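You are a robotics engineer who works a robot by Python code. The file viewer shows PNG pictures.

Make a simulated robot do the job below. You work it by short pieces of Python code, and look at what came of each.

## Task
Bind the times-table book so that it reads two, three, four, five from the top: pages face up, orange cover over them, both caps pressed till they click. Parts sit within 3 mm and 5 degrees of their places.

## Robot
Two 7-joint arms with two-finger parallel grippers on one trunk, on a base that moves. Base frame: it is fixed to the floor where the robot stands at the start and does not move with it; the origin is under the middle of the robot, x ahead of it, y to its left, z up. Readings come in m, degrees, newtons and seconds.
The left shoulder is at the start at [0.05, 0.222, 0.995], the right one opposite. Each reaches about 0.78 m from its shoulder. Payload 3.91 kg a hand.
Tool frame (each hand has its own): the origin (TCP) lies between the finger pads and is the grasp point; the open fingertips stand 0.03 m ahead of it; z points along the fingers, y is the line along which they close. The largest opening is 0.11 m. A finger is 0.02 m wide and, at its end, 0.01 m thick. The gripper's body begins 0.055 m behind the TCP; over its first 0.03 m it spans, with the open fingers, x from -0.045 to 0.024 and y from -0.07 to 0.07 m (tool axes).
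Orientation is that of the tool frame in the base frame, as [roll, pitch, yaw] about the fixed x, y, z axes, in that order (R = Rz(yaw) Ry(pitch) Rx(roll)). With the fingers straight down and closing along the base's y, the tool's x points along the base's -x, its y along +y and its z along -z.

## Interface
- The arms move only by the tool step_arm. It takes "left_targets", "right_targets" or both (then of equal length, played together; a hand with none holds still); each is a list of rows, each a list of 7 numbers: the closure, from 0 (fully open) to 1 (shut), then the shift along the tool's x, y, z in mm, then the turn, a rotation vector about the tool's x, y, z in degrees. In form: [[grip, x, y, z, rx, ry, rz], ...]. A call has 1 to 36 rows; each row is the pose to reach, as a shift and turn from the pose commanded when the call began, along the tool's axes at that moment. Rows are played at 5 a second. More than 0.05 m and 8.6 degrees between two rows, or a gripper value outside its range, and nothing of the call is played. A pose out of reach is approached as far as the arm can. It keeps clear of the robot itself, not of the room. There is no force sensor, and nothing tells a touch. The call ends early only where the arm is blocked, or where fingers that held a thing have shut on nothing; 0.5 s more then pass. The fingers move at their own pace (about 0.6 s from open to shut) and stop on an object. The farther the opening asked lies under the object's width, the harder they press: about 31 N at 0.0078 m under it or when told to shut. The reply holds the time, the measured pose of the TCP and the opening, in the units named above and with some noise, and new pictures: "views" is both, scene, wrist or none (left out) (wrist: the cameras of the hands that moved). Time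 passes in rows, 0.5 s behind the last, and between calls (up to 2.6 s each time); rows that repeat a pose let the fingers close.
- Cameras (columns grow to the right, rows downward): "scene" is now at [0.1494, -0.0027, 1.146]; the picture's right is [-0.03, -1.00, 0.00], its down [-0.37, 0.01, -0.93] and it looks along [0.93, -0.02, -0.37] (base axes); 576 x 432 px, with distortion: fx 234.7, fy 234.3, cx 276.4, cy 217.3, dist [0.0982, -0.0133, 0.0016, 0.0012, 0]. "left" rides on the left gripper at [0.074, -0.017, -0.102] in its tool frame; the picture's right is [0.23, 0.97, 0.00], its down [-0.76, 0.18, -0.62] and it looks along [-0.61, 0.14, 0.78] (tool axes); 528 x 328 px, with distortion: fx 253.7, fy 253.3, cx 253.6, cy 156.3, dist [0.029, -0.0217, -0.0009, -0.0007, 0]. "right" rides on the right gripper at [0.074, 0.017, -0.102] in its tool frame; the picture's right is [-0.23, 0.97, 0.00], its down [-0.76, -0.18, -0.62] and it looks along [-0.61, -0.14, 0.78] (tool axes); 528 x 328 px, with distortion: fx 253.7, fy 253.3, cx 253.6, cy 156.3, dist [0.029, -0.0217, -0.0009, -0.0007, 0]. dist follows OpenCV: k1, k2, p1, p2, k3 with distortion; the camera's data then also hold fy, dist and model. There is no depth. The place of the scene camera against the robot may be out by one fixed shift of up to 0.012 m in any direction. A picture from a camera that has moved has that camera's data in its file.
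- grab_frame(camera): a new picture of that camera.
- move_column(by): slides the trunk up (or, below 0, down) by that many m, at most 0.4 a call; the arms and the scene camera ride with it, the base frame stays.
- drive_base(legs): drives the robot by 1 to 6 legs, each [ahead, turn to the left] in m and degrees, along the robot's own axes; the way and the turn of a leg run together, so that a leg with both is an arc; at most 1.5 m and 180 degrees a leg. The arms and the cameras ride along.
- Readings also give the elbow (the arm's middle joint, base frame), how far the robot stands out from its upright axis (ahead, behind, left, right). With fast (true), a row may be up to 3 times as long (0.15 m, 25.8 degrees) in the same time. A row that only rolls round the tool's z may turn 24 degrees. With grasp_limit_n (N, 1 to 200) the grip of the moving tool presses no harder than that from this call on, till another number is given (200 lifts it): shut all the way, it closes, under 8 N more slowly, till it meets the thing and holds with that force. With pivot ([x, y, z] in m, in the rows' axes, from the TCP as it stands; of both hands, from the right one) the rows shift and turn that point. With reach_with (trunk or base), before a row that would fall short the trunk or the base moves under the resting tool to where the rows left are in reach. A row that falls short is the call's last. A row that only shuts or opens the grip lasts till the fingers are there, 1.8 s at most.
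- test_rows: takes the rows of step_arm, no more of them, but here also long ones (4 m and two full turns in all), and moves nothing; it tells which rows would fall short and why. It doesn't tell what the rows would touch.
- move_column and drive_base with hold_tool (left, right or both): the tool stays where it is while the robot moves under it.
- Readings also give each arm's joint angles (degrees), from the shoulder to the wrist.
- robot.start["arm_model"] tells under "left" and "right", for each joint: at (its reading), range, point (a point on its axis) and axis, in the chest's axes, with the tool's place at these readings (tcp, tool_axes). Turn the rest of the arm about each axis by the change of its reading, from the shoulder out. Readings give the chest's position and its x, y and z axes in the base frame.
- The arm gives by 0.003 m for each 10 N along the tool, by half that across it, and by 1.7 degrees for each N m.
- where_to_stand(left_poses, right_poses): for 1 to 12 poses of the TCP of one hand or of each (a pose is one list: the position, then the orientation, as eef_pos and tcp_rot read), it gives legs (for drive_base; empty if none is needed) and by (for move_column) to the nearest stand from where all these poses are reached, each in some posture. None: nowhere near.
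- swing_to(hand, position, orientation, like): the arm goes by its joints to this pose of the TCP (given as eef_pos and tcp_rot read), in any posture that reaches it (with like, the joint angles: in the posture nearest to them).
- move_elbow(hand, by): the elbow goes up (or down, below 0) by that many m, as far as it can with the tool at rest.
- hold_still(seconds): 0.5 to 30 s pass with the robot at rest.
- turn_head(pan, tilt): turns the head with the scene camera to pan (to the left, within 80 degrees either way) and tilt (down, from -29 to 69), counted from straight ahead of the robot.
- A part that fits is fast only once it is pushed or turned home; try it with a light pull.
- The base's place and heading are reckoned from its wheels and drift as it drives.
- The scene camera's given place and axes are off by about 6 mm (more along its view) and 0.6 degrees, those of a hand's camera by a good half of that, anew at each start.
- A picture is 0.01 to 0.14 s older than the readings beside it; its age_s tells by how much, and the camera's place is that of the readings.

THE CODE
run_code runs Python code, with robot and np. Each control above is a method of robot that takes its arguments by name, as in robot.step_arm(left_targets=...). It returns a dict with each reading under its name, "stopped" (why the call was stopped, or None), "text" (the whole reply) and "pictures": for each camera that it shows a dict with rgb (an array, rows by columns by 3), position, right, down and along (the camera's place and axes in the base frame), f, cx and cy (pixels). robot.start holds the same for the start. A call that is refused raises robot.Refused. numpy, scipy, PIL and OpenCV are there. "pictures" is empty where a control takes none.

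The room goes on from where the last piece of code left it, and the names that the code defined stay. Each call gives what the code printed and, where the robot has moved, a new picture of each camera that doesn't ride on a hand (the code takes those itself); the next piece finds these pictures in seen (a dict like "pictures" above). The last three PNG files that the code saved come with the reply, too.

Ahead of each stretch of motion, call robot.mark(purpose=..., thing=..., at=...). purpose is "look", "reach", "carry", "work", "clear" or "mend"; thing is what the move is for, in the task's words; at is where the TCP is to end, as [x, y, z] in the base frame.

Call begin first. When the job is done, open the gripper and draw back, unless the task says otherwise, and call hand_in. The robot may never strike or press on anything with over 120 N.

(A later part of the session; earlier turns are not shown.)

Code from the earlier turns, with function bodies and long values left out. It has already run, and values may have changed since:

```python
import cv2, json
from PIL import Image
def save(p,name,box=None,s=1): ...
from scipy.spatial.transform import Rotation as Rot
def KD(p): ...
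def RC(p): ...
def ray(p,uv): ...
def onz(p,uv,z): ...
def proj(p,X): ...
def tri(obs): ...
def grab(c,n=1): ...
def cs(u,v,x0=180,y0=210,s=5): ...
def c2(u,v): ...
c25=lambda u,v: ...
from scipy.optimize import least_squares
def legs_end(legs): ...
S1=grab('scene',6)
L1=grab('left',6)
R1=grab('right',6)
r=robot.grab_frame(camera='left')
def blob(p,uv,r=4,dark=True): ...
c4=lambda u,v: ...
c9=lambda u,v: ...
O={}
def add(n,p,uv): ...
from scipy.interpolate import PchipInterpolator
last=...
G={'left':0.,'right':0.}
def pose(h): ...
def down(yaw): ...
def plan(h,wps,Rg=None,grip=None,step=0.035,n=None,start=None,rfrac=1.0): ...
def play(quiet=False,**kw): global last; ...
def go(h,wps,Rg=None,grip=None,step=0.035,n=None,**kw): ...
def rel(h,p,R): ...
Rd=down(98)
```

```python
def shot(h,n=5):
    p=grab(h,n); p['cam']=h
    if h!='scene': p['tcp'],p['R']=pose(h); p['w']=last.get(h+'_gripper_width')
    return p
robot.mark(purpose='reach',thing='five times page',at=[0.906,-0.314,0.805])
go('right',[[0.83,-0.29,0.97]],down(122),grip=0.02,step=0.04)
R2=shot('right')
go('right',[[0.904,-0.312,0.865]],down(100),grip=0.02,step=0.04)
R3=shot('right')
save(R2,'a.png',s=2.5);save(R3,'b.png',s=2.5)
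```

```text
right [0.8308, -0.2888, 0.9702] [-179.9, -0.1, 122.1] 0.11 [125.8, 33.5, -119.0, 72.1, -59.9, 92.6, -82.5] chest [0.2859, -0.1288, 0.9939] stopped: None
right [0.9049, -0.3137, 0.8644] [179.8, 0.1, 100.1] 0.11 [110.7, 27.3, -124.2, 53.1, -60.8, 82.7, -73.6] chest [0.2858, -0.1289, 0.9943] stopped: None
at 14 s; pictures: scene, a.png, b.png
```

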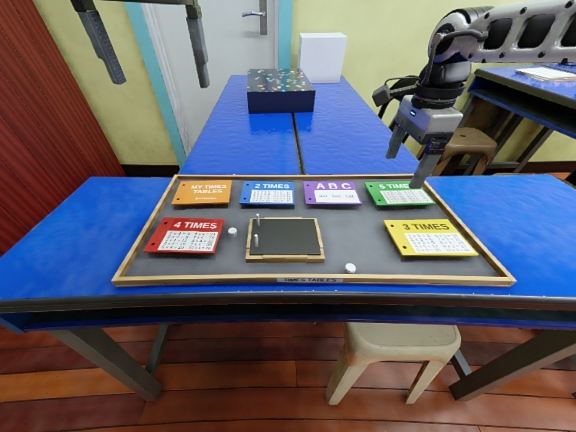

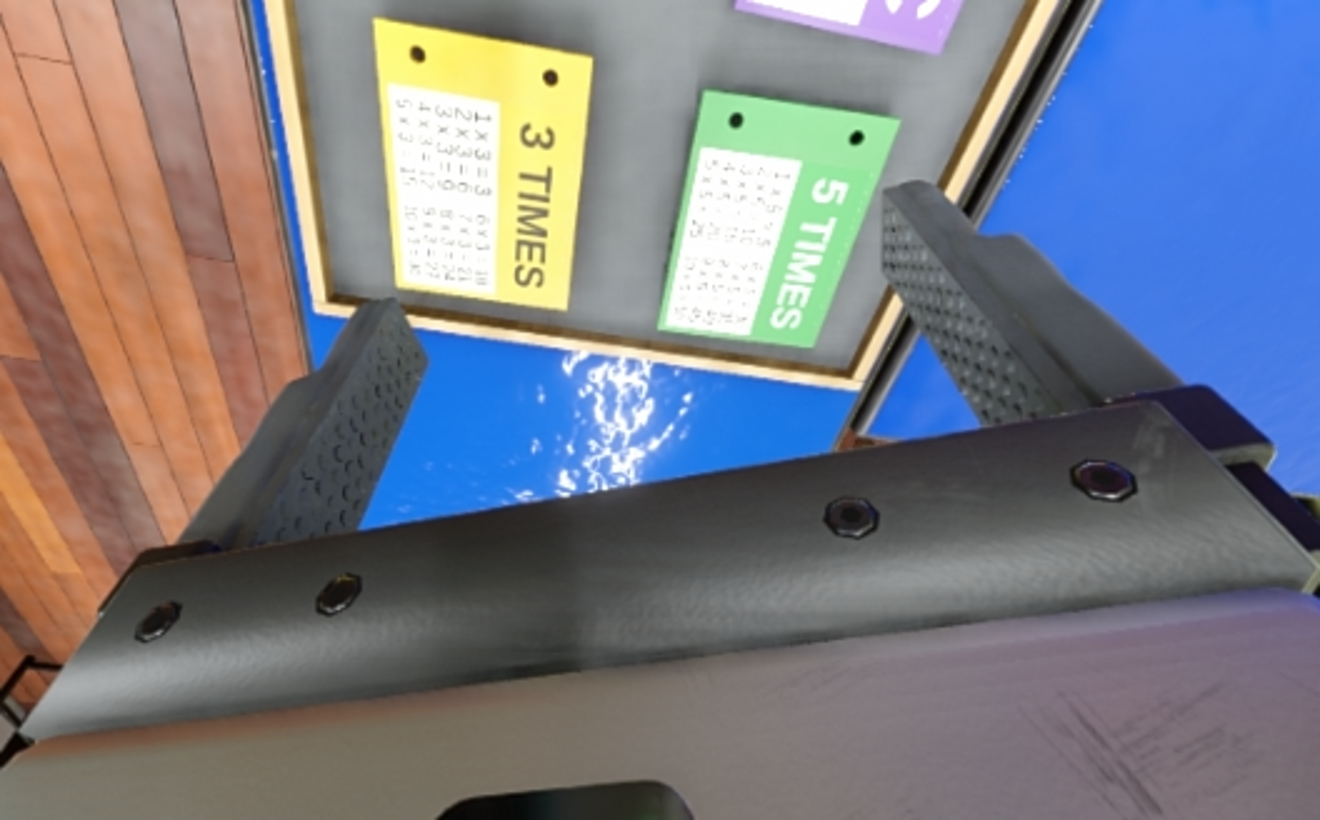

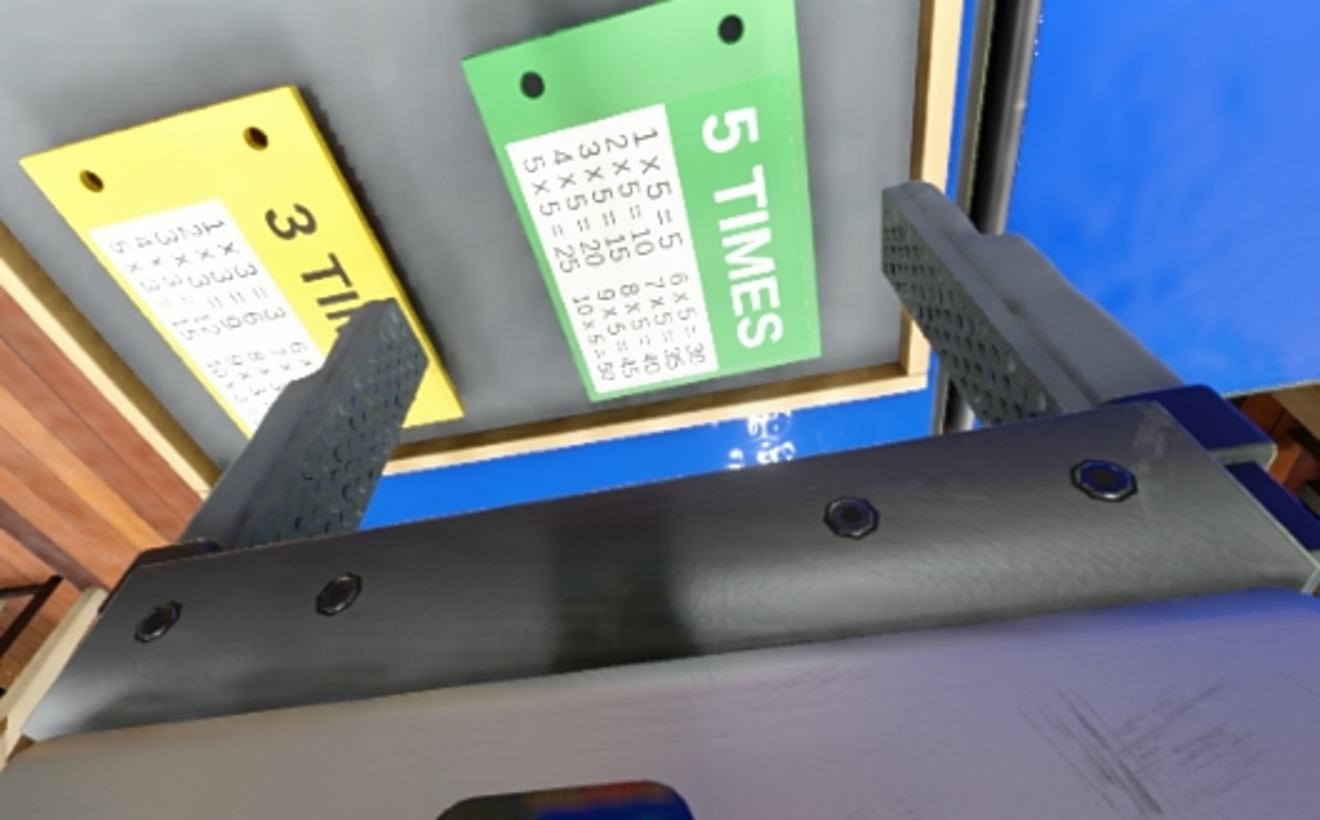

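```python
def mosaic(items,name,half=14,s=10,cols=5):
    tiles=[]
    for p,uv,*more in items:
        u0,v0=int(round(uv[0]))-half,int(round(uv[1]))-half
        im=Image.fromarray(np.array(p['rgb']).astype(np.uint8)).crop((u0,v0,u0+2*half,v0+2*half)).resize((2*half*s,2*half*s),Image.BICUBIC)
        a=np.array(im).copy()
        for q in [uv]+(list(more[0]) if more else []):
            cv2.circle(a,(int((q[0]-u0+.5)*s),int((q[1]-v0+.5)*s)),2,(255,0,255),-1)
        a[0]=255;a[:,0]=255;tiles.append(a)
    while len(tiles)%cols: tiles.append(tiles[0]*0)
    Image.fromarray(np.vstack([np.hstack(tiles[i:i+cols]) for i in range(0,len(tiles),cols)])).save(name)
from scipy.ndimage import map_coordinates
def samp(p,uv): 
    uv=np.array(uv); return np.stack([map_coordinates(np.array(p['rgb'],float)[...,c],[uv[...,1],uv[...,0]],order=1,mode='nearest') for c in range(3)],-1)
def edge(p,a,b,w=2.5,t0=0.1,t1=0.9):
    a,b=np.array(a,float),np.array(b,float);d=(b-a)/np.linalg.norm(b-a);nr=np.array([-d[1],d[0]]);out=[]
    ss=np.arange(-w,w+.01,.25)
    for t in np.linspace(t0,t1,40):
        c=a+(b-a)*t
        if not(3<c[0]<p['rgb'].shape[1]-4 and 3<c[1]<p['rgb'].shape[0]-4): continue
        v=samp(p,c+ss[:,None]*nr);g=np.linalg.norm(np.diff(v,axis=0),axis=1)**3
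        out.append(c+nr*((ss[1:]-.125)*g).sum()/g.sum())
    return np.array(out)
def quad(p,C,w=2.5):
    N=[]
    for i in range(4):
        r=ray(p,edge(p,C[i],C[(i+1)%4],w))
        for _ in range(3):
            n=np.linalg.svd(r)[2][-1];e=abs(r@n);r=r[e<=max(np.percentile(e,85),4e-4)]
        N.append(n)
    out=[]
    for i in range(4):
        d=np.cross(N[i-1],N[i]);d*=np.sign(d@p['along']);out.append(proj(p,p['position']+d)[0])
    return out
for n,uv in dict(gN=(736,120),gF=(856,137),yN=(417,53),yF=(550,77)).items(): add(n,R2,blob(R2,c25(*uv),5))
for n,uv in dict(gN=(532,85),gF=(730,29)).items(): add(n,R3,blob(R3,c25(*uv),8))
it=[]
for nm,p,C in [('gw',R2,[(701,146),(802,161),(752,336),(667,327)]),('gw',R3,[(506,145),(665,104),(718,371),(597,394)]),('gw',R1,[(626,323),(642,371),(532,393),(514,348)]),
               ('yw',R2,[(389,84),(501,102),(495,294),(404,283)]),('yw',R1,[(576,153),(596,216),(470,250),(441,186)])]:
    q=quad(p,[c25(*c) for c in C],1.5)
    for i in range(4): add(nm+str(i),p,q[i]); it.append((p,q[i]))
mosaic(it,'a.png',10,10,4)
ft=[[.01,-.055,.03],[-.01,-.055,.03],[.01,.055,.03],[-.01,.055,.03]]
uv=proj(R3,R3['tcp']+R3['R'].apply(ft));print(uv)
L1['tcp'],L1['R']=np.array([0.7913,0.1083,1.0377]),Rot.from_euler('xyz',[180,0,-171.9],degrees=True)
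R1['tcp'],R1['R']=np.array([0.6614,-0.2733,1.111]),Rot.from_euler('xyz',[179.9,0,-172.0],degrees=True)
uv2=proj(L1,L1['tcp']+L1['R'].apply(ft));print(uv2)
mosaic([(R3,u) for u in uv]+[(L1,u) for u in uv2],'b.png',18,10,4)
for p in [R1,R2,R3,L1]: print(p['R'].inv().apply(p['position']-p['tcp']),Rot.from_matrix(p['R'].inv().as_matrix()@RC(p)).as_rotvec(degrees=True))
```

```text
[[158.2446 120.5324]
 [172.5523 146.7558]
 [347.4918  79.6213]
 [347.5279 112.0286]]
[[159.4518  80.5691]
 [159.5033 112.5474]
 [346.5994 120.7663]
 [332.7177 146.7121]]
[ 0.0728  0.0173 -0.1011] [-27.3054 -34.6185  98.7965]
[ 0.074   0.0171 -0.1013] [-27.4115 -34.4751  98.687 ]
[ 0.0733  0.0182 -0.1021] [-27.5116 -34.6721  98.8193]
[ 0.0744 -0.0175 -0.1036] [-32.5063 -25.9052  73.7509]
at 14 s; pictures: a.png, b.png
```

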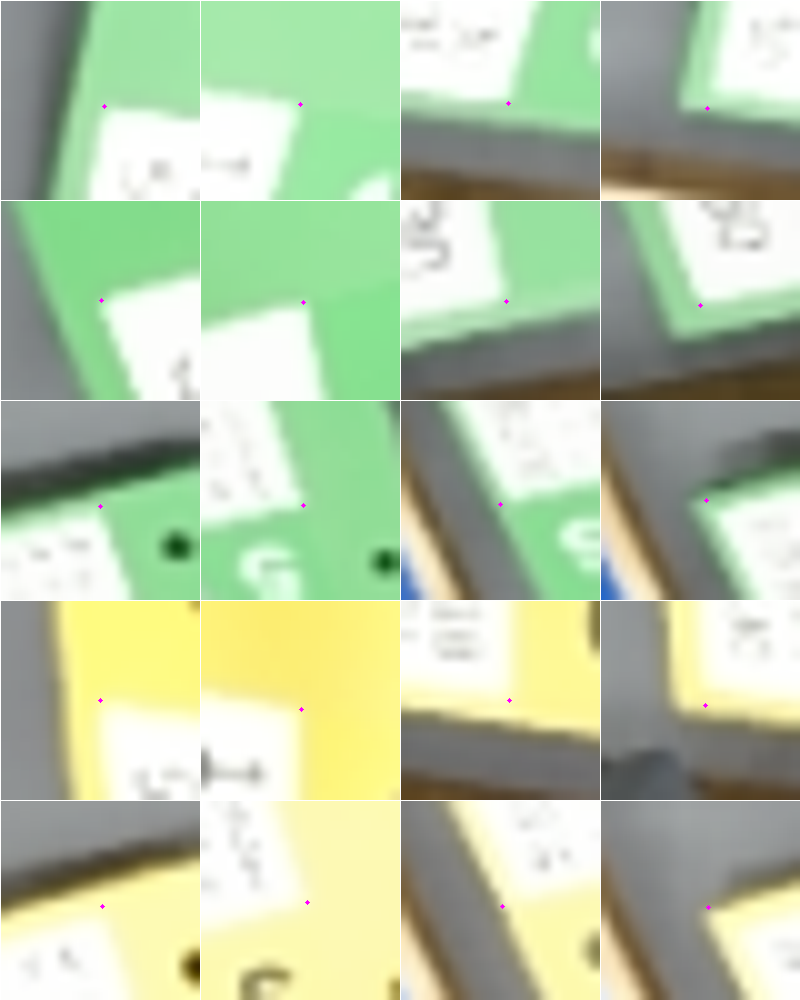

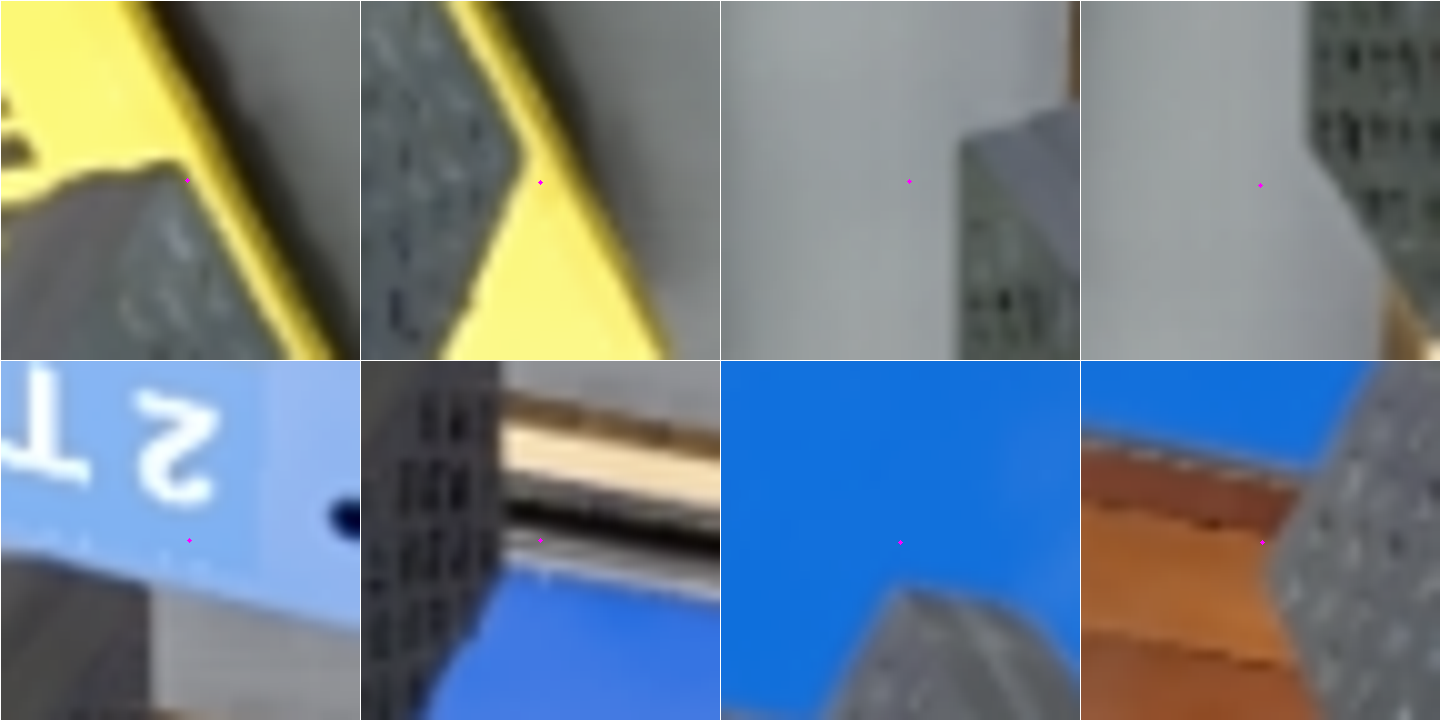

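```python
for n in ['gw2','gw3','yw2','yw3','yw0']: O.pop(n)
O['gw0']=[o for o in O['gw0'] if o[0] is not R1]
add('yw1',R3,c25(220,198))
# far page corners (top face forms the silhouette there)
for p,C in [(R2,[(704,90),(900,119),(813,348),(657,330)]),(R3,[(462,61),(792,-35),(821,356),(591,402)])]:
    q=quad(p,[c25(*c) for c in C],2.0)
    for i in [0,2,3]: add('gc%d'%i,p,q[i])
    add('gc1',p,q[1])
add('rimFR',R2,c25(861,390));add('rimFR',R3,c25(926,388));add('rimFR',R1,c25(532,456))
add('floorFR',R3,c25(901,362));add('floorFR',R2,c25(848,369))
FT={'right':np.array([[157.8,118.5],[171.1,144.0],[352.3,75.1],[352.4,108.4]]),'left':np.array([[155.6,84.8],[155.8,115.5],[346.2,124.9],[333.1,149.5]])}
Rr=Rot.from_rotvec([-27.41,-34.59,98.77],degrees=True)
Mr=Rr.as_matrix(); Ml=np.diag([1,-1,1])@Mr@np.diag([-1,1,1])
NOM={'right':(np.array([.0738,.0173,-.102]),Rr),'left':(np.array([.0738,-.0173,-.102]),Rot.from_matrix(Ml))}
print(NOM['left'][1].as_rotvec(degrees=True))
CAL={c:np.zeros(6) for c in ['left','right','scene']}
def toolpose(p):
    t,R=NOM[p['cam']]; Rt=Rot.from_matrix(RC(p))*R.inv(); Rm=Rot.concatenate([Rt,p['R']]).mean()
    return 0.5*(p['position']-Rm.apply(t)+p['tcp']),Rm
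def mk(p,pos,R):
    q=dict(p);M=R.as_matrix();q.update(position=pos,right=M[:,0],down=M[:,1],along=M[:,2]);return q
def mount(h,c=None):
    c=CAL[h] if c is None else c; t,R=NOM[h]; return t+c[:3]*1e-3,R*Rot.from_rotvec(c[3:],degrees=True)
def campose(p,c=None,e=None):
    h=p['cam']; c=CAL[h] if c is None else c; e=p.get('e',np.zeros(6)) if e is None else e
    if h=='scene': return p['position']+c[:3]*1e-3+e[:3]*1e-3,Rot.from_rotvec(e[3:],degrees=True)*Rot.from_matrix(RC(p))*Rot.from_rotvec(c[3:],degrees=True)
    if 'tp' not in p: p['tp']=toolpose(p)
    T,R=p['tp'];T=T+e[:3]*1e-3;R=Rot.from_rotvec(e[3:],degrees=True)*R;t,Rm=mount(h,c)
    return T+R.apply(t),R*Rm
def cor(p): return mk(p,*campose(p))
def intool(p): return mk(p,*mount(p['cam']))
def fproj(p,pos,R,X):
    K,D=KD(p); return cv2.projectPoints((np.array(X)-pos)@R.as_matrix(),np.zeros(3),np.zeros(3),K,D)[0].reshape(-1,2)
PT={}
def BA(show=True):
    names=[n for n in O if len(O[n])>1]; views=[]
    for n in names:
        for p,_ in O[n]:
            if not any(p is v for v in views): views.append(p)
    per=[[(i,uv) for i,n in enumerate(names) for p,uv in O[n] if p is v] for v in views]
    cams=['left','right','scene']; nv=len(views)
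    x0=np.r_[np.concatenate([CAL[c] for c in cams]),np.zeros(6*nv),np.concatenate([tri([(cor(p),uv) for p,uv in O[n]])[0] for n in names])*1000]
    flat=[i for i,n in enumerate(names) if n[0] in 'obagry' and n[1] in 'NFwc']
    def f(x):
        C={c:x[6*i:6*i+6] for i,c in enumerate(cams)};E=x[18:18+6*nv].reshape(-1,6);X=x[18+6*nv:].reshape(-1,3)/1000
        r=[C['left']/[2.5,2.5,2.5,.3,.3,.3],C['right']/[2.5,2.5,2.5,.3,.3,.3],C['scene']/[6,6,6,.5,.5,.5],(E/[.4,.4,.4,.07,.07,.07]).ravel()]
        for v,e,ob in zip(views,E,per):
            r.append(((fproj(v,*campose(v,C[v['cam']],e),X[[i for i,_ in ob]])-[uv for _,uv in ob])/0.4).ravel())
        for h,p in [('left',L1),('right',R1)]: r.append(((fproj(p,*mount(h,C[h]),ft)-FT[h])/1.0).ravel())
        r.append((X[flat,2]-X[flat,2].mean())/0.0005)
        return np.concatenate(r)
    s=least_squares(f,x0,loss='soft_l1',f_scale=2.);x=s.x
    sd=np.sqrt(np.diag(np.linalg.inv(s.jac.T@s.jac)))
    for i,c in enumerate(cams): CAL[c]=x[6*i:6*i+6].copy(); print(c,np.round(CAL[c],2),np.round(sd[6*i:6*i+6],2))
    for i,v in enumerate(views): v['e']=x[18+6*i:24+6*i].copy()
    for i,n in enumerate(names):
        k=18+6*nv+3*i;PT[n]=x[k:k+3]/1000
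        if show is True or (show and n.startswith(tuple(show))): print(n,PT[n],np.round(sd[k:k+3],1),[round(float(np.linalg.norm(proj(cor(p),PT[n])[0]-uv)),1) for p,uv in O[n]])
BA()
```

```text
[-32.5556 -25.7979  73.7294]
left [ 0.84  0.63  1.6   0.15 -0.07  0.23] [0.72 0.63 0.69 0.23 0.18 0.15]
right [-3.21 -0.87  2.39 -0.22  0.01  0.23] [0.51 0.46 0.62 0.12 0.1  0.12]
scene [-0.12 -3.63 -4.49 -0.17  0.12 -0.34] [1.77 2.11 1.91 0.24 0.21 0.14]
oN [0.8149 0.1675 0.7706] [1.2 1.1 1.2] [0.0, 0.1, 0.1]
oF [0.87   0.1789 0.7705] [1.4 1.1 1.2] [0.1, 0.1, 0.1]
bN [0.8399 0.0195 0.7706] [1.1 0.8 1.2] [0.2, 0.1]
bF [0.8958 0.0258 0.7706] [1.3 0.8 1.2] [0.1, 0.1]
aN [ 0.861  -0.1302  0.7704] [1.  0.7 1.2] [0.0, 0.1, 0.2]
aF [ 0.9166 -0.1227  0.7705] [1.1 0.8 1.2] [0.2, 0.1, 0.0]
gN [ 0.8783 -0.285   0.7705] [0.5 0.5 1.2] [0.0, 0.0, 0.2, 0.1]
gF [ 0.9334 -0.2744  0.7706] [0.6 0.5 1.2] [0.2, 0.1, 0.1, 0.1]
rF [0.7365 0.1563 0.7706] [1.3 1.4 1.2] [0.1, 0.1]
yN [ 0.7404 -0.3042  0.7706] [0.6 0.5 1.1] [0.0, 0.1, 0.0]
yF [ 0.7953 -0.2948  0.7706] [0.6 0.5 1.2] [0.0, 0.2, 0.1]
tipN [ 0.7011 -0.0378  0.8002] [1.1 1.2 2. ] [0.0, 0.0]
tipF [ 0.7566 -0.0292  0.8002] [1.3 1.2 2. ] [0.2, 0.1]
footN [ 0.702  -0.0371  0.7699] [1.1 1.2 2.1] [0.1, 0.1]
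footF [ 0.7576 -0.0291  0.7713] [1.5 1.3 2.4] [0.6, 0.4]
cap1 [0.7373 0.0195 0.7679] [1.3 1.4 2.1] [0.1, 0.0]
cap2 [ 0.6824 -0.206   0.7662] [0.9 0.7 2.2] [0.0, 0.0]
bkNR [ 0.7003 -0.1555  0.7708] [1.  0.8 2.2] [0.3, 0.3]
bkFR [ 0.791  -0.1411  0.7717] [1.5 0.8 2.2] [0.1, 0.1]
bkNL [ 0.6819 -0.0285  0.7704] [1.1 1.3 2.1] [0.1, 0.1]
gw0 [ 0.8677 -0.3006  0.7705] [0.5 0.5 1.2] [0.0, 0.0]
gw1 [ 0.9149 -0.2916  0.7707] [0.6 0.5 1.2] [0.0, 0.1, 0.4]
yw1 [ 0.7769 -0.3117  0.7706] [0.6 0.5 1.1] [0.2, 0.3, 0.2]
gc0 [ 0.8597 -0.2779  0.7705] [0.5 0.5 1.2] [0.2, 0.1]
gc2 [ 0.9715 -0.3844  0.7706] [0.7 0.9 1.2] [0.1, 0.0]
gc3 [ 0.883  -0.401   0.7705] [0.6 0.9 1.2] [0.1, 0.1]
gc1 [ 0.9481 -0.261   0.7706] [0.7 0.5 1.2] [0.2, 0.1]
rimFR [ 1.0167 -0.4058  0.7662] [1.3 1.5 2.1] [0.6, 0.2, 0.4]
floorFR [ 1.0093 -0.4008  0.7548] [1.9 2.4 3.4] [0.2, 0.4]
at 14 s; pictures: none, as the robot has not moved
```

```python
for x in [.03,.035,.04,.045,.052]: print(x,proj(intool(R3),[[x,-.028,.024],[x,.028,.024]]).round(0).tolist())
def circ(c,r,n=12): a=np.arange(n)*2*np.pi/n; return np.array(c)+r*np.c_[np.cos(a),np.sin(a),0*a]
q=cor(R3)
ye=onz(q,[c25(340,190)],.7706)[0]
mosaic([(R3,proj(q,PT[n])[0],proj(q,circ(PT[n],.0036))) for n in ['gN','gF']]+[(R3,proj(q,PT[n])[0],np.vstack([proj(q,circ(PT[n],.0036)),proj(q,circ(PT[n]-[0,0,.004],.0036))])) for n in ['yN','yF']]+[(R3,c25(293,88)),(R3,c25(370,255))],'a.png',12,16,3)
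save(R1,'b.png',(310,0,450,100),9)
```

```text
0.03 [[185.0, 79.0], [297.0, 52.0]]
0.035 [[181.0, 69.0], [296.0, 41.0]]
0.04 [[177.0, 59.0], [294.0, 29.0]]
0.045 [[172.0, 48.0], [293.0, 17.0]]
0.052 [[165.0, 32.0], [290.0, -2.0]]
at 14 s; pictures: a.png, b.png
```

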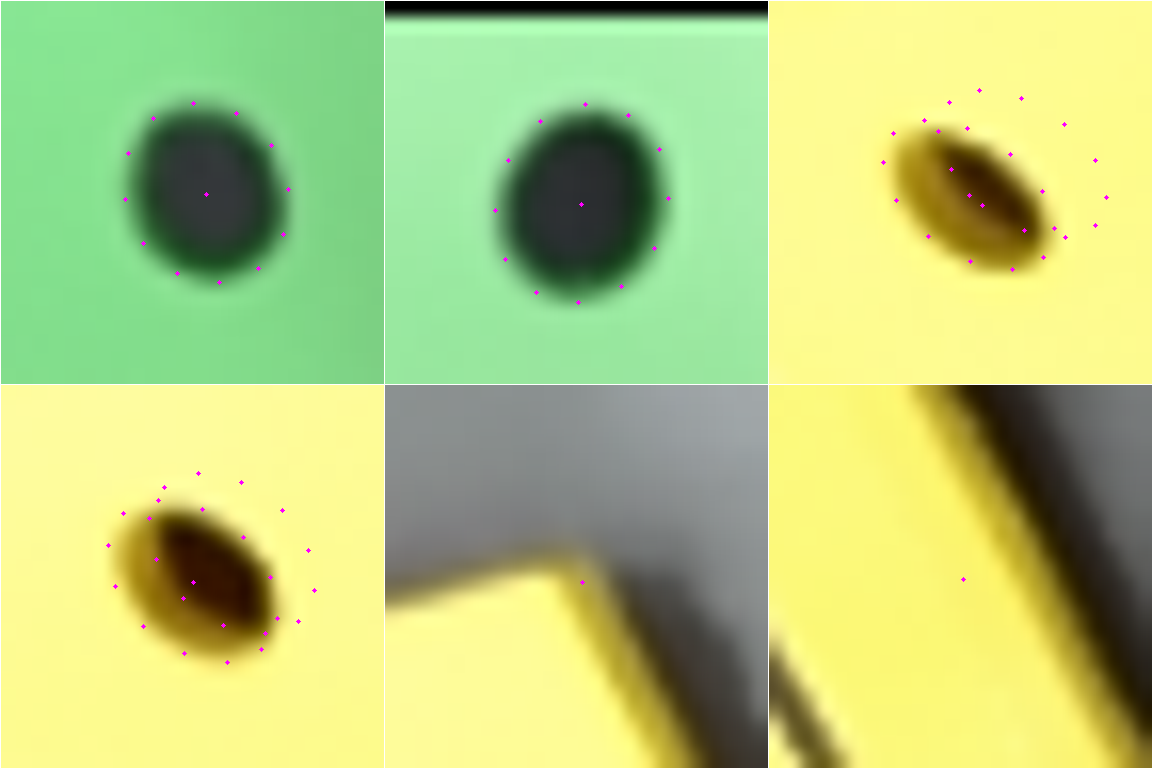

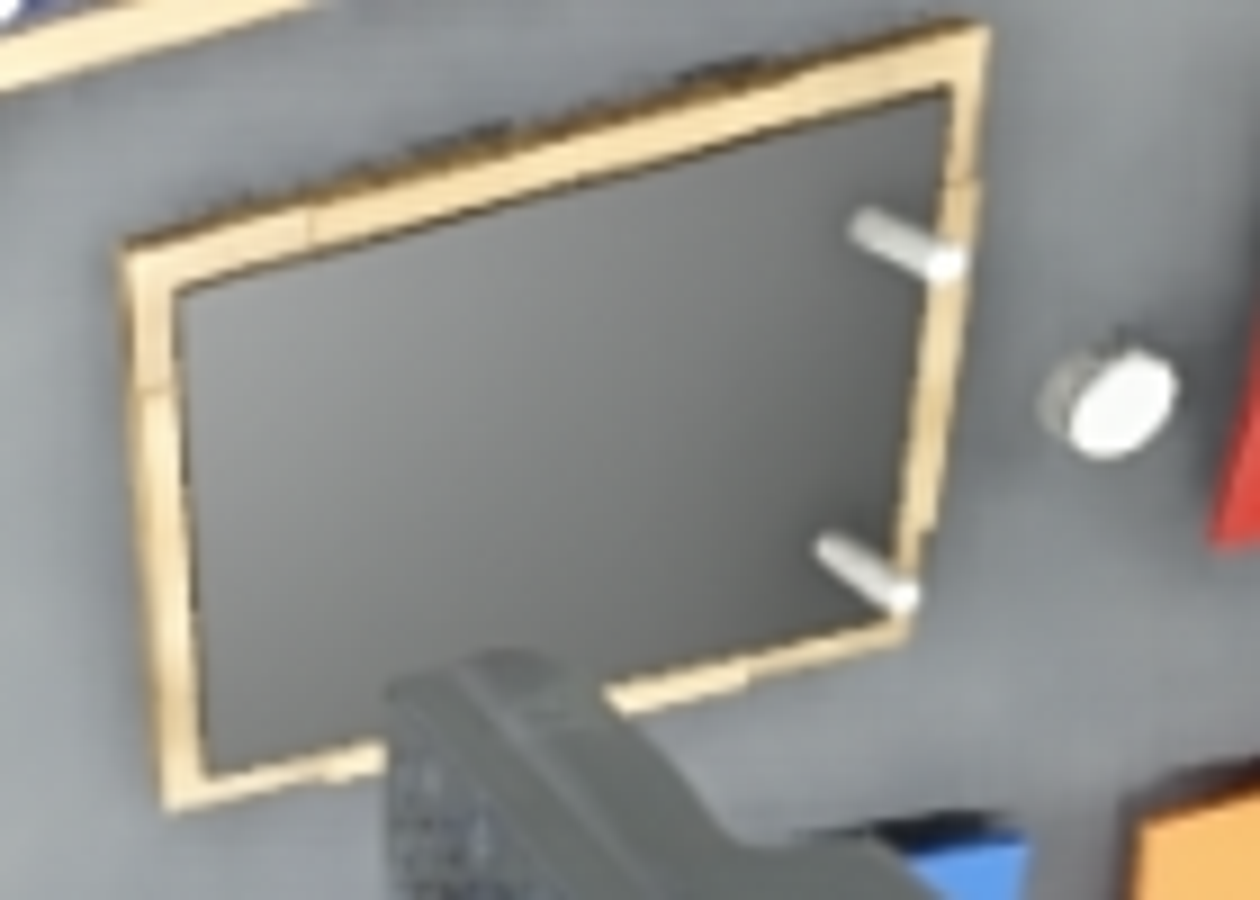

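```python
def frame(N,F,xo=0.040):
    N,F=np.array(N),np.array(F);d=(F-N)[:2];yaw=np.degrees(np.arctan2(d[1],d[0]))+90
    c=(N+F)/2-xo*np.array([np.cos(np.radians(yaw)),np.sin(np.radians(yaw)),0]);return c,yaw
def refine(p):
    T,R=toolpose(p);h=p['cam'];e=p.get('e',np.zeros(6))
    last[h+'_eef_pos']=T+e[:3]*1e-3;last[h+'_tcp_rot']=(Rot.from_rotvec(e[3:],degrees=True)*R).as_euler('xyz',degrees=True)
refine(R3)
c,yaw=frame(PT['gN'],PT['gF']);c[2]=0.7952;print(c,yaw)
go('right',[c],down(yaw),grip=0.05,step=0.02)
R4=shot('right');save(R4,'a.png',s=2.5)
for n in ['gN','gF']:
    uv=proj(cor(R4),PT[n])[0];b=blob(R4,uv,11);print(uv,b,onz(intool(R4),[b],toolpose(R4)[0][2]-.7706))
```

```text
[ 0.9134 -0.319   0.7952] 100.83225728501898
right [0.9142, -0.32, 0.7933] [179.9, 0.0, 100.6] 0.1038 [102.5, 26.6, -124.0, 50.1, -62.7, 76.4, -75.8] chest [0.2859, -0.1289, 0.9943] stopped: None
[173.6432  57.7288] [np.float64(174.0322461654118), np.float64(57.833637220470585)] [[ 0.041  -0.0288  0.0233]]
[291.896   27.0729] [np.float64(292.07505097910854), np.float64(27.404537472409356)] [[0.0412 0.0271 0.0233]]
at 16 s; pictures: scene, a.png
```

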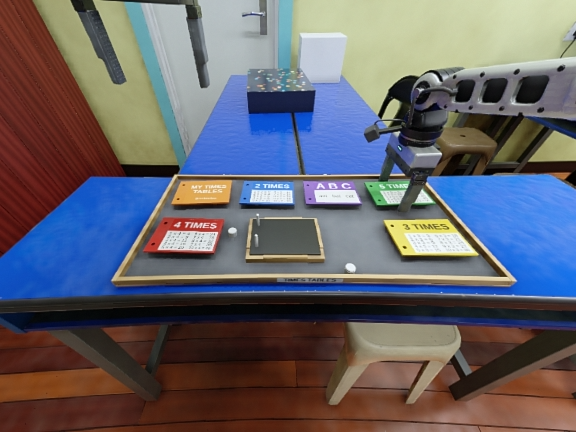

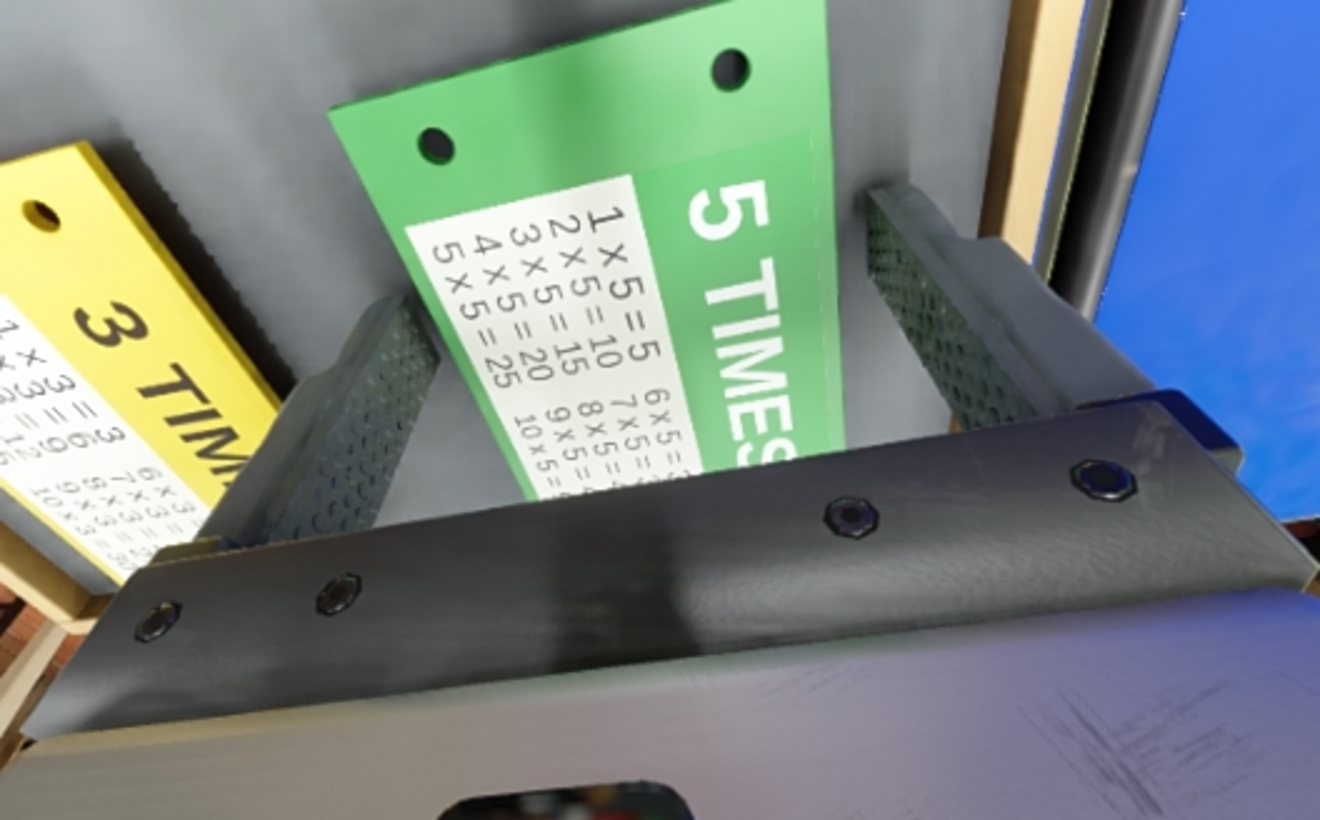

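```python
for n in ['gN','gF']: add(n,R4,blob(R4,proj(cor(R4),PT[n])[0],11))
add('gw0',R4,c25(405,227));add('gw1',R4,c25(632,174));add('gc0',R4,c25(329,110))
play(right_targets=[[0.05,0,-0.7,-0.6,0,0,0],[1,0,-0.7,-0.6,0,0,0]],grasp_limit_n=15)
R5=shot('right');save(R5,'a.png',s=2)
for n in ['gN','gF']:
    uv=proj(cor(R5),PT[n])[0];b=blob(R5,uv,11);print(uv,b,onz(intool(R5),[b],toolpose(R5)[0][2]-.7706))
if 0.083<last['right_gripper_width']<0.093:
    robot.mark(purpose='carry',thing='five times page',at=[0.735,-0.073,0.803])
    p=pose('right')[0]
    go('right',[p+[0,0,0.03],[0.875,-0.2,0.855],[0.828,-0.075,0.86]],down(98.8),step=0.035)
    R6=shot('right');save(R6,'b.png',s=2.5)
```

```text
right [0.9121, -0.3198, 0.7957] [179.8, 0.0, 100.5] 0.089 [102.9, 27.0, -124.1, 50.9, -62.9, 76.3, -75.3] chest [0.2859, -0.1289, 0.9943] stopped: None
[178.1702  59.2824] [np.float64(175.9995876196739), np.float64(57.35534924155457)] [[ 0.0405 -0.0285  0.0254]]
[294.0704  29.1536] [np.float64(292.7785122024981), np.float64(26.850891716835026)] [[0.0408 0.0277 0.0254]]
right [0.8276, -0.0753, 0.8604] [-179.8, -0.3, 98.9] 0.089 [110.6, 2.1, -119.5, 56.1, -56.3, 79.8, -45.6] chest [0.2851, -0.1273, 0.994] stopped: None
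at 20 s; pictures: scene, a.png, b.png
```

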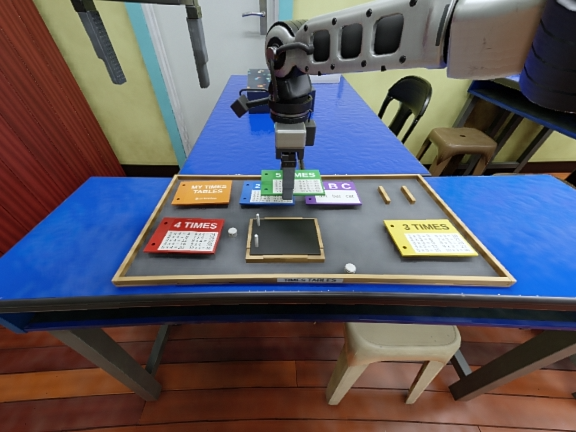

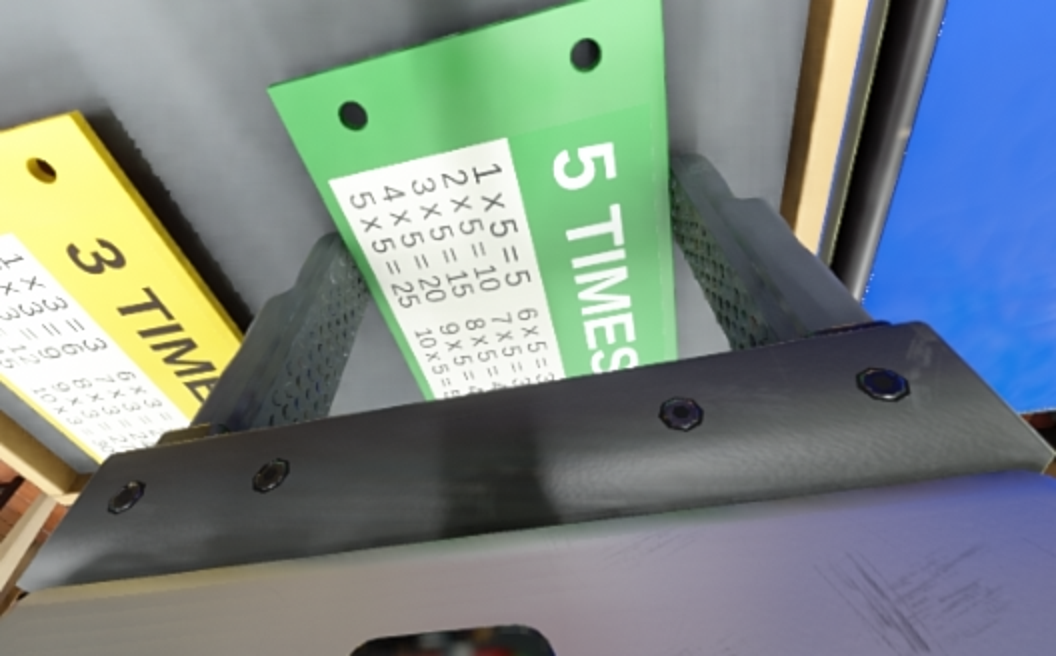

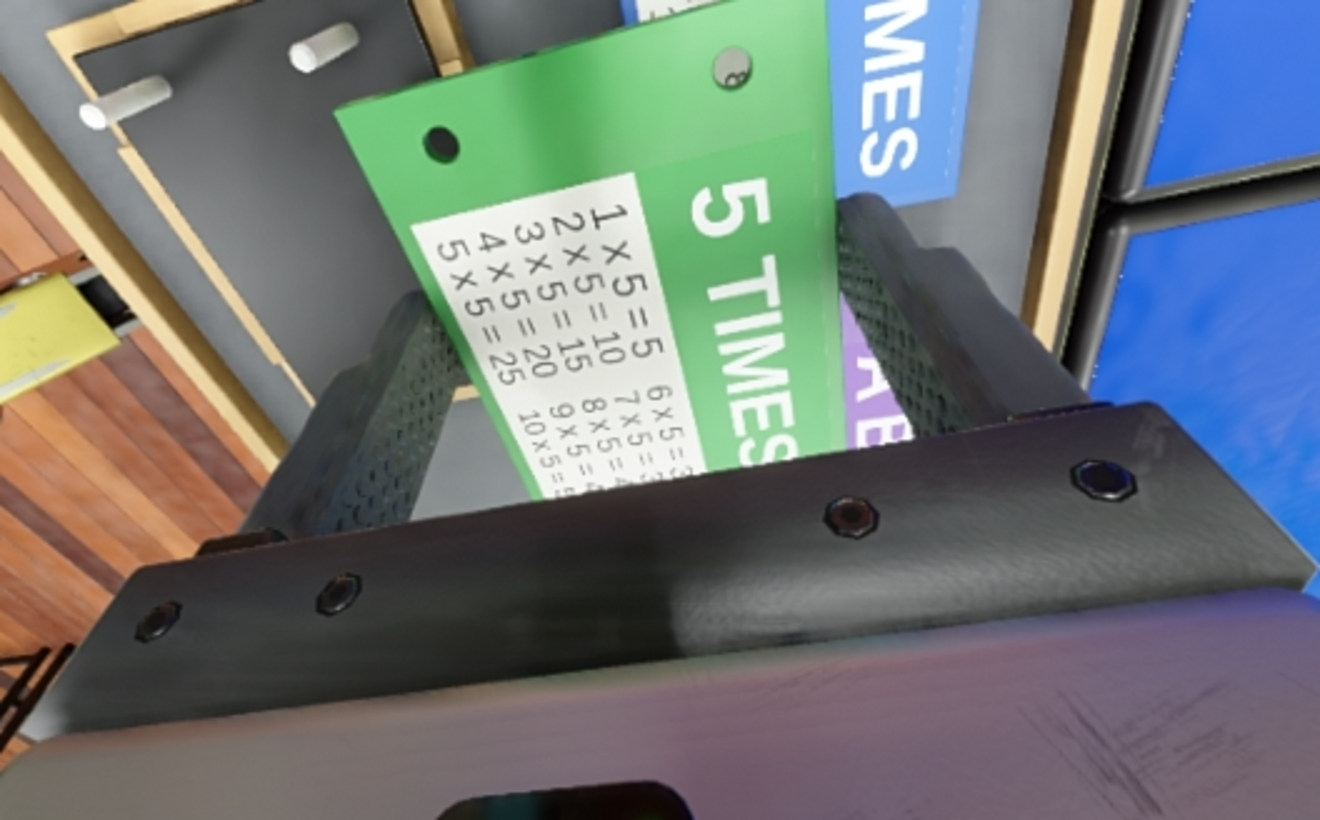

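```python
q=cor(R6)
mosaic([(R6,proj(q,PT[n])[0],proj(q,circ(PT[n],.003))) for n in ['tipN','tipF','footN','footF']]+[(R6,proj(q,PT['bkNL'])[0]),(R6,[176,57])],'a.png',14,14,3)
for n in ['tipN','tipF','footN','footF','bkNL']: print(n,proj(q,PT[n])[0])
```

```text
tipN [37.2926 47.1362]
tipF [121.7535  23.5632]
footN [66.7879 33.1589]
footF [141.0379  13.4873]
bkNL [31.1075 22.1779]
at 20 s; pictures: a.png
```

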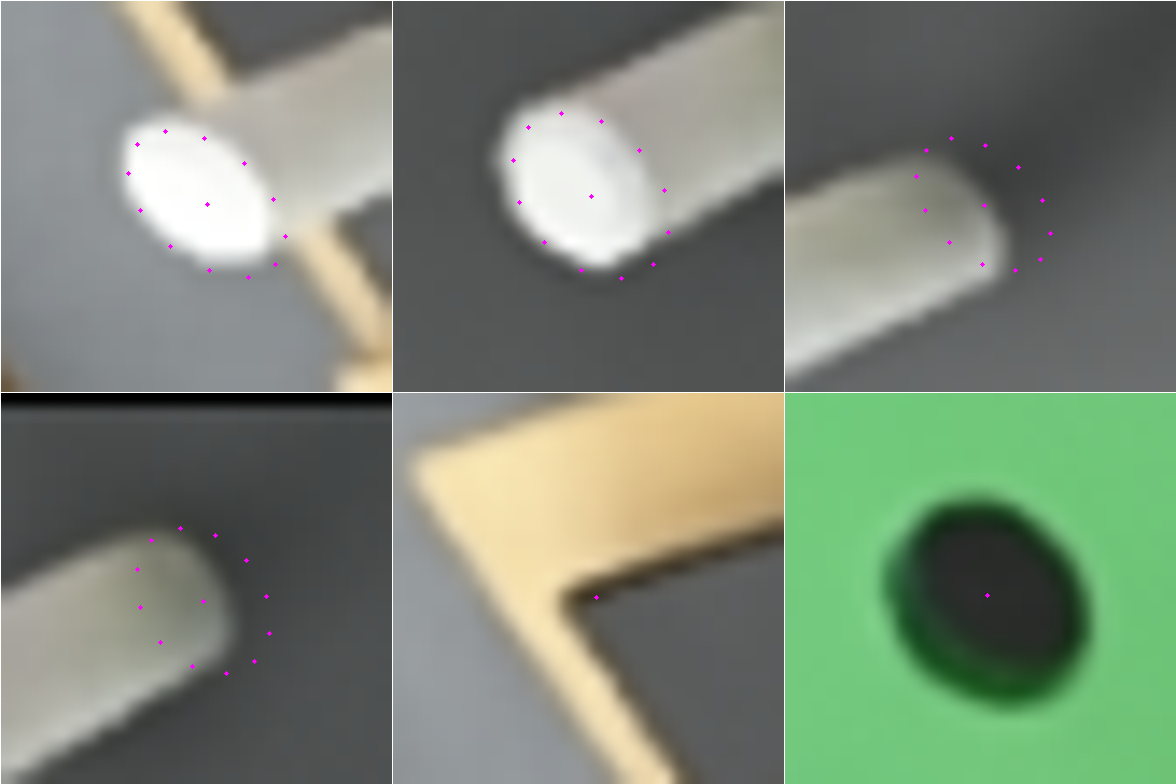

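```python
add('tipN',R6,[36.57,46.07]);add('tipF',R6,[120.7,22.57]);add('bkNL',R6,[29.2,22.8])
O.pop('footN');O.pop('footF')
BA(['tip','gN','bk','cap'])
q=cor(R6)
def footz(q,tip,uv):
    zs=np.arange(.75,.81,.0001);X=np.c_[np.tile(tip[:2],(len(zs),1)),zs];e=np.linalg.norm(proj(q,X)-uv,axis=1);return zs[e.argmin()],e.min()
print(footz(q,PT['tipN'],[63.5,34.3]),footz(q,PT['tipF'],[138.5,13.6]),np.linalg.norm(PT['tipN']-PT['tipF']),np.linalg.norm(PT['gN']-PT['gF']))
def rect(q,c,half=0.006,n=120):
    a=np.linspace(-half,half,n);X=np.stack(np.meshgrid(a,a),-1).reshape(-1,2)
    P=np.array(c)+np.c_[-X[:,1],X[:,0],0*X[:,0]]   # up = +x, right = +y
    uv=proj(q,P).reshape(n,n,2).astype(np.float32)
    return cv2.remap(np.array(q['rgb'],np.float32),uv[...,0],uv[...,1],cv2.INTER_CUBIC)
def holefit(q,c,r=0.0035):
    c=np.array(c,float)
    for it in range(4):
        A=np.arange(48)*2*np.pi/48;rs=np.arange(r+.0022,r-.0025,-.00005);pts=[]
        for a in A:
            d=np.array([np.cos(a),np.sin(a),0]);v=samp(q,proj(q,c+rs[:,None]*d))@[.3,.59,.11]
            g=-np.gradient(v);k0=np.argmax(g>0.45*g.max());k=k0
            while k+1<len(g) and g[k+1]>0.45*g.max() and k-k0<22: k+=1
            pts.append((c+d*np.average(rs[k0:k+1],weights=abs(g[k0:k+1])+1e-6))[:2])
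        pts=np.array(pts)*1000
        s=least_squares(lambda x:np.linalg.norm(pts-x[:2],axis=1)-x[2],[c[0]*1000,c[1]*1000,r*1000],loss='cauchy',f_scale=.15);c[:2]=s.x[:2]/1000
    return c,s.x[2],np.median(abs(s.fun))
def held(p,z=0.0247,x=0.0405,sp=0.056):
    q=intool(p)
    for _ in range(2):
        (N,rn,en),(F,rf,ef)=holefit(q,[x,-.028,z]),holefit(q,[x,.028,z])
        k=sp/np.linalg.norm(N-F);o=q['position'];N,F=o+(N-o)*k,o+(F-o)*k;z=N[2];x=(N[0]+F[0])/2
    print('holes in tool',N*1000,F*1000,'r',round(rn,2),round(rf,2),'res',round(en,2),round(ef,2));return N,F
HN,HF=held(R5);held(R6)
def over(N,F,gap):
    c,yaw=frame(PT['tipN'],PT['tipF'],0);d=F-N;R=down(yaw)*Rot.from_rotvec([0,0,np.arctan2(d[0],d[1])])
    return c+[0,0,gap]-R.apply((N+F)/2),R
T,R=over(HN,HF,0.007);print(T,R.as_euler('xyz',degrees=True))
```

```text
left [0.77 0.45 1.55 0.17 0.   0.25] [0.72 0.6  0.68 0.22 0.17 0.15]
right [-3.18 -0.82  2.3  -0.21  0.02  0.23] [0.47 0.44 0.61 0.11 0.1  0.12]
scene [-0.46 -3.86 -4.6  -0.19  0.09 -0.35] [1.52 1.68 1.83 0.23 0.18 0.14]
gN [ 0.8783 -0.2849  0.7701] [0.4 0.4 0.9] [0.0, 0.0, 0.1, 0.3, 0.2]
tipN [ 0.7009 -0.0375  0.7997] [0.7 0.5 0.9] [0.1, 0.0, 0.0]
tipF [ 0.7563 -0.0289  0.8   ] [0.6 0.5 1. ] [0.3, 0.1, 0.1]
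cap1 [0.737  0.0197 0.7676] [1.2 1.2 1.9] [0.0, 0.0]
cap2 [ 0.6821 -0.2059  0.766 ] [0.9 0.6 1.9] [0.0, 0.0]
bkNR [ 0.7    -0.1555  0.7706] [1.  0.7 1.9] [0.3, 0.2]
bkFR [ 0.7908 -0.1409  0.7714] [1.4 0.7 2. ] [0.1, 0.1]
bkNL [ 0.6811 -0.0288  0.771 ] [0.7 0.6 0.9] [0.2, 0.2, 0.0]
(np.float64(0.7717999999999976), np.float64(0.03989398561086596)) (np.float64(0.7716999999999976), np.float64(0.3289178268301972)) 0.056025681826457424 0.05620268627250599
holes in tool [ 40.4097 -28.481   25.2632] [40.7361 27.518  25.2632] r 3.39 3.42 res 0.03 0.03
holes in tool [ 40.3579 -28.4816  25.2942] [40.8997 27.5157 25.2942] r 3.4 3.72 res 0.05 0.04
[ 0.7351 -0.0732  0.8321] [180.       0.      98.4594]
at 20 s; pictures: none, as the robot has not moved
```

```python
refine(R6)
go('right',[T+[0.02,0,0.007],T+[0,0,0.0005]],R,step=0.025)
R7=shot('right');save(R7,'b.png',s=2)
def thru(p,N,F,name='a.png',tips=None):
    q=intool(p);T,R=toolpose(p)
    tips=[R.inv().apply(PT[n]-T) for n in ['tipN','tipF']] if tips is None else tips
    print('tips-holes',[(t-h)*1000 for t,h in zip(tips,(N,F))])
    mosaic([(p,proj(q,h)[0],proj(q,circ(t,.003,24))) for h,t in zip((N,F),tips)],name,15,20,2)
thru(R7,HN,HF)
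```

```text
right [0.7341, -0.0727, 0.8318] [180.0, 0.3, 98.5] 0.089 [117.2, 7.3, -121.3, 85.6, -58.6, 68.2, -26.0] chest [0.2869, -0.1281, 0.9948] stopped: None
tips-holes [array([-0.8081,  0.8426,  7.084 ]), array([-0.8622,  0.8682,  6.8852])]
at 21 s; pictures: scene, b.png, a.png
```

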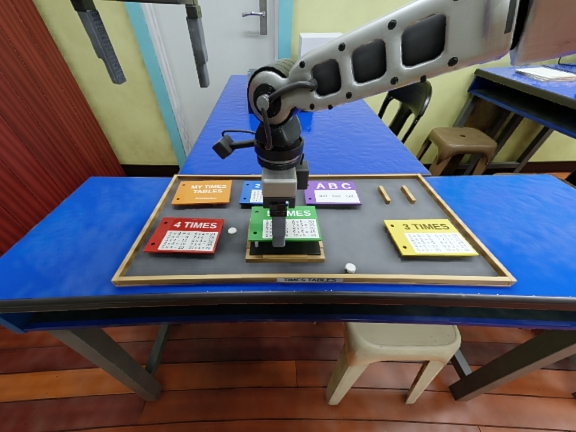

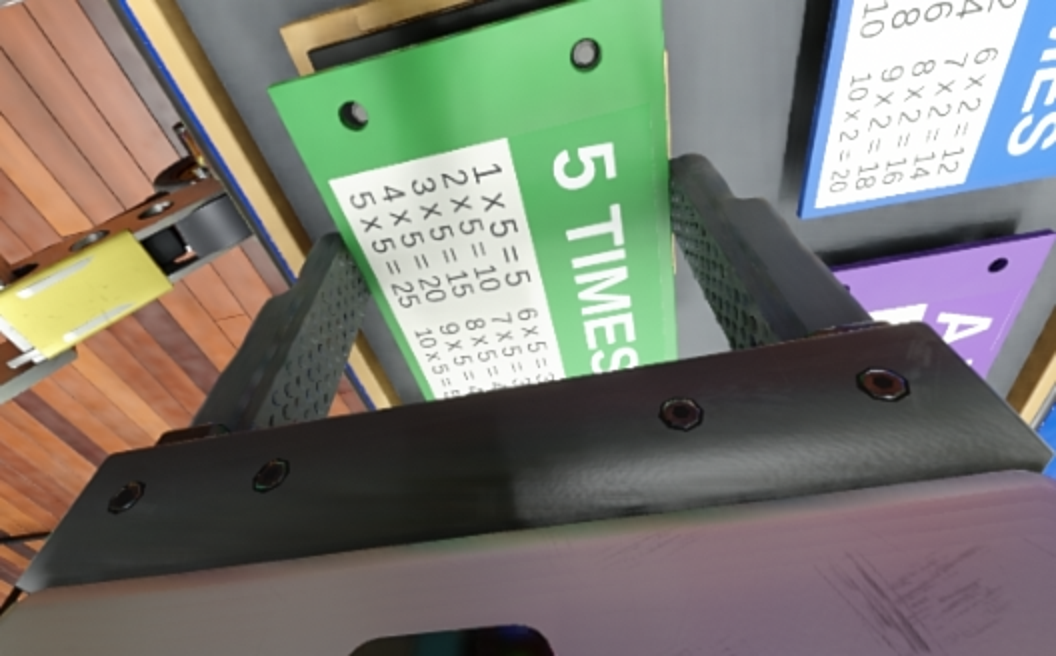

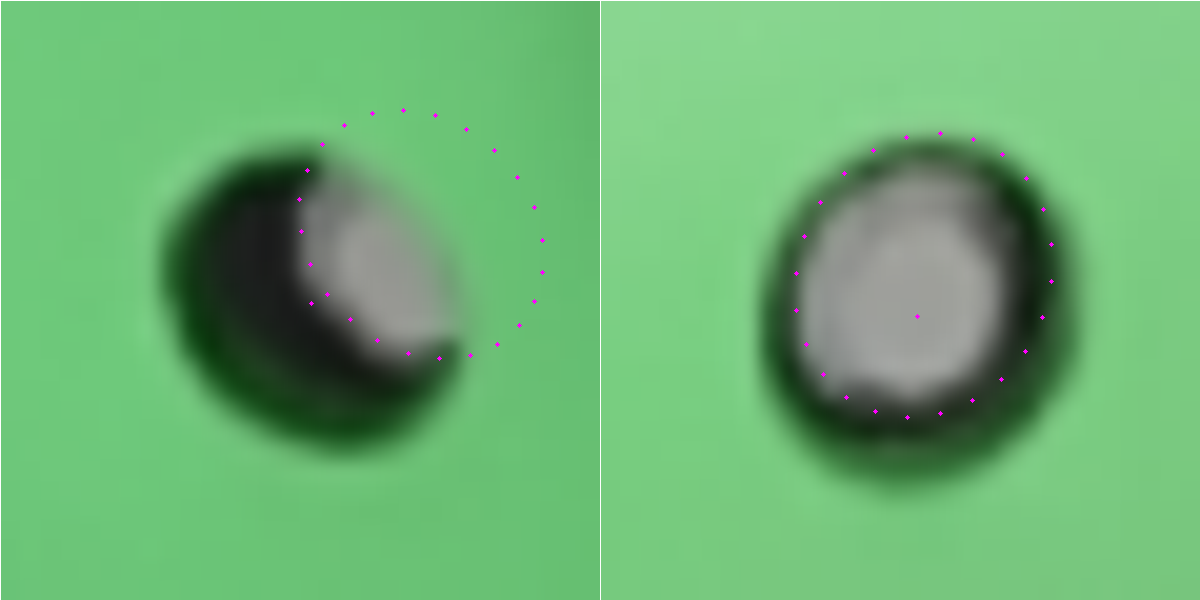

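```python
def thru2(p,N,F,gap,name='a.png',lo=None,hi=None):
    q=intool(p);T=[]
    for h in (N,F):
        a=rect(q,h+[0,0,gap],0.006,600)
        if lo is not None: a=(a-lo)/(hi-lo)*255
        a=np.clip(a,0,255).astype(np.uint8).copy()
        for r in (100,150): cv2.circle(a,(300,300),r,(255,0,255),1)
        cv2.drawMarker(a,(300,300),(255,0,255),0,14,1);T.append(a)
    Image.fromarray(np.hstack(T)).save(name)   # 50 px per mm; up=+x, right=+y
R7=shot('right',16)
thru2(R7,HN,HF,0.007,'a.png');thru2(R7,HN,HF,0.007,'b.png',90,180)
a=np.hstack([rect(cor(R6),PT[n],0.006,600) for n in ['tipN','tipF']]);Image.fromarray(np.clip((a-150)*2.4,0,255).astype(np.uint8)).save('c.png')
```

```text
at 21 s; pictures: a.png, b.png, c.png
```

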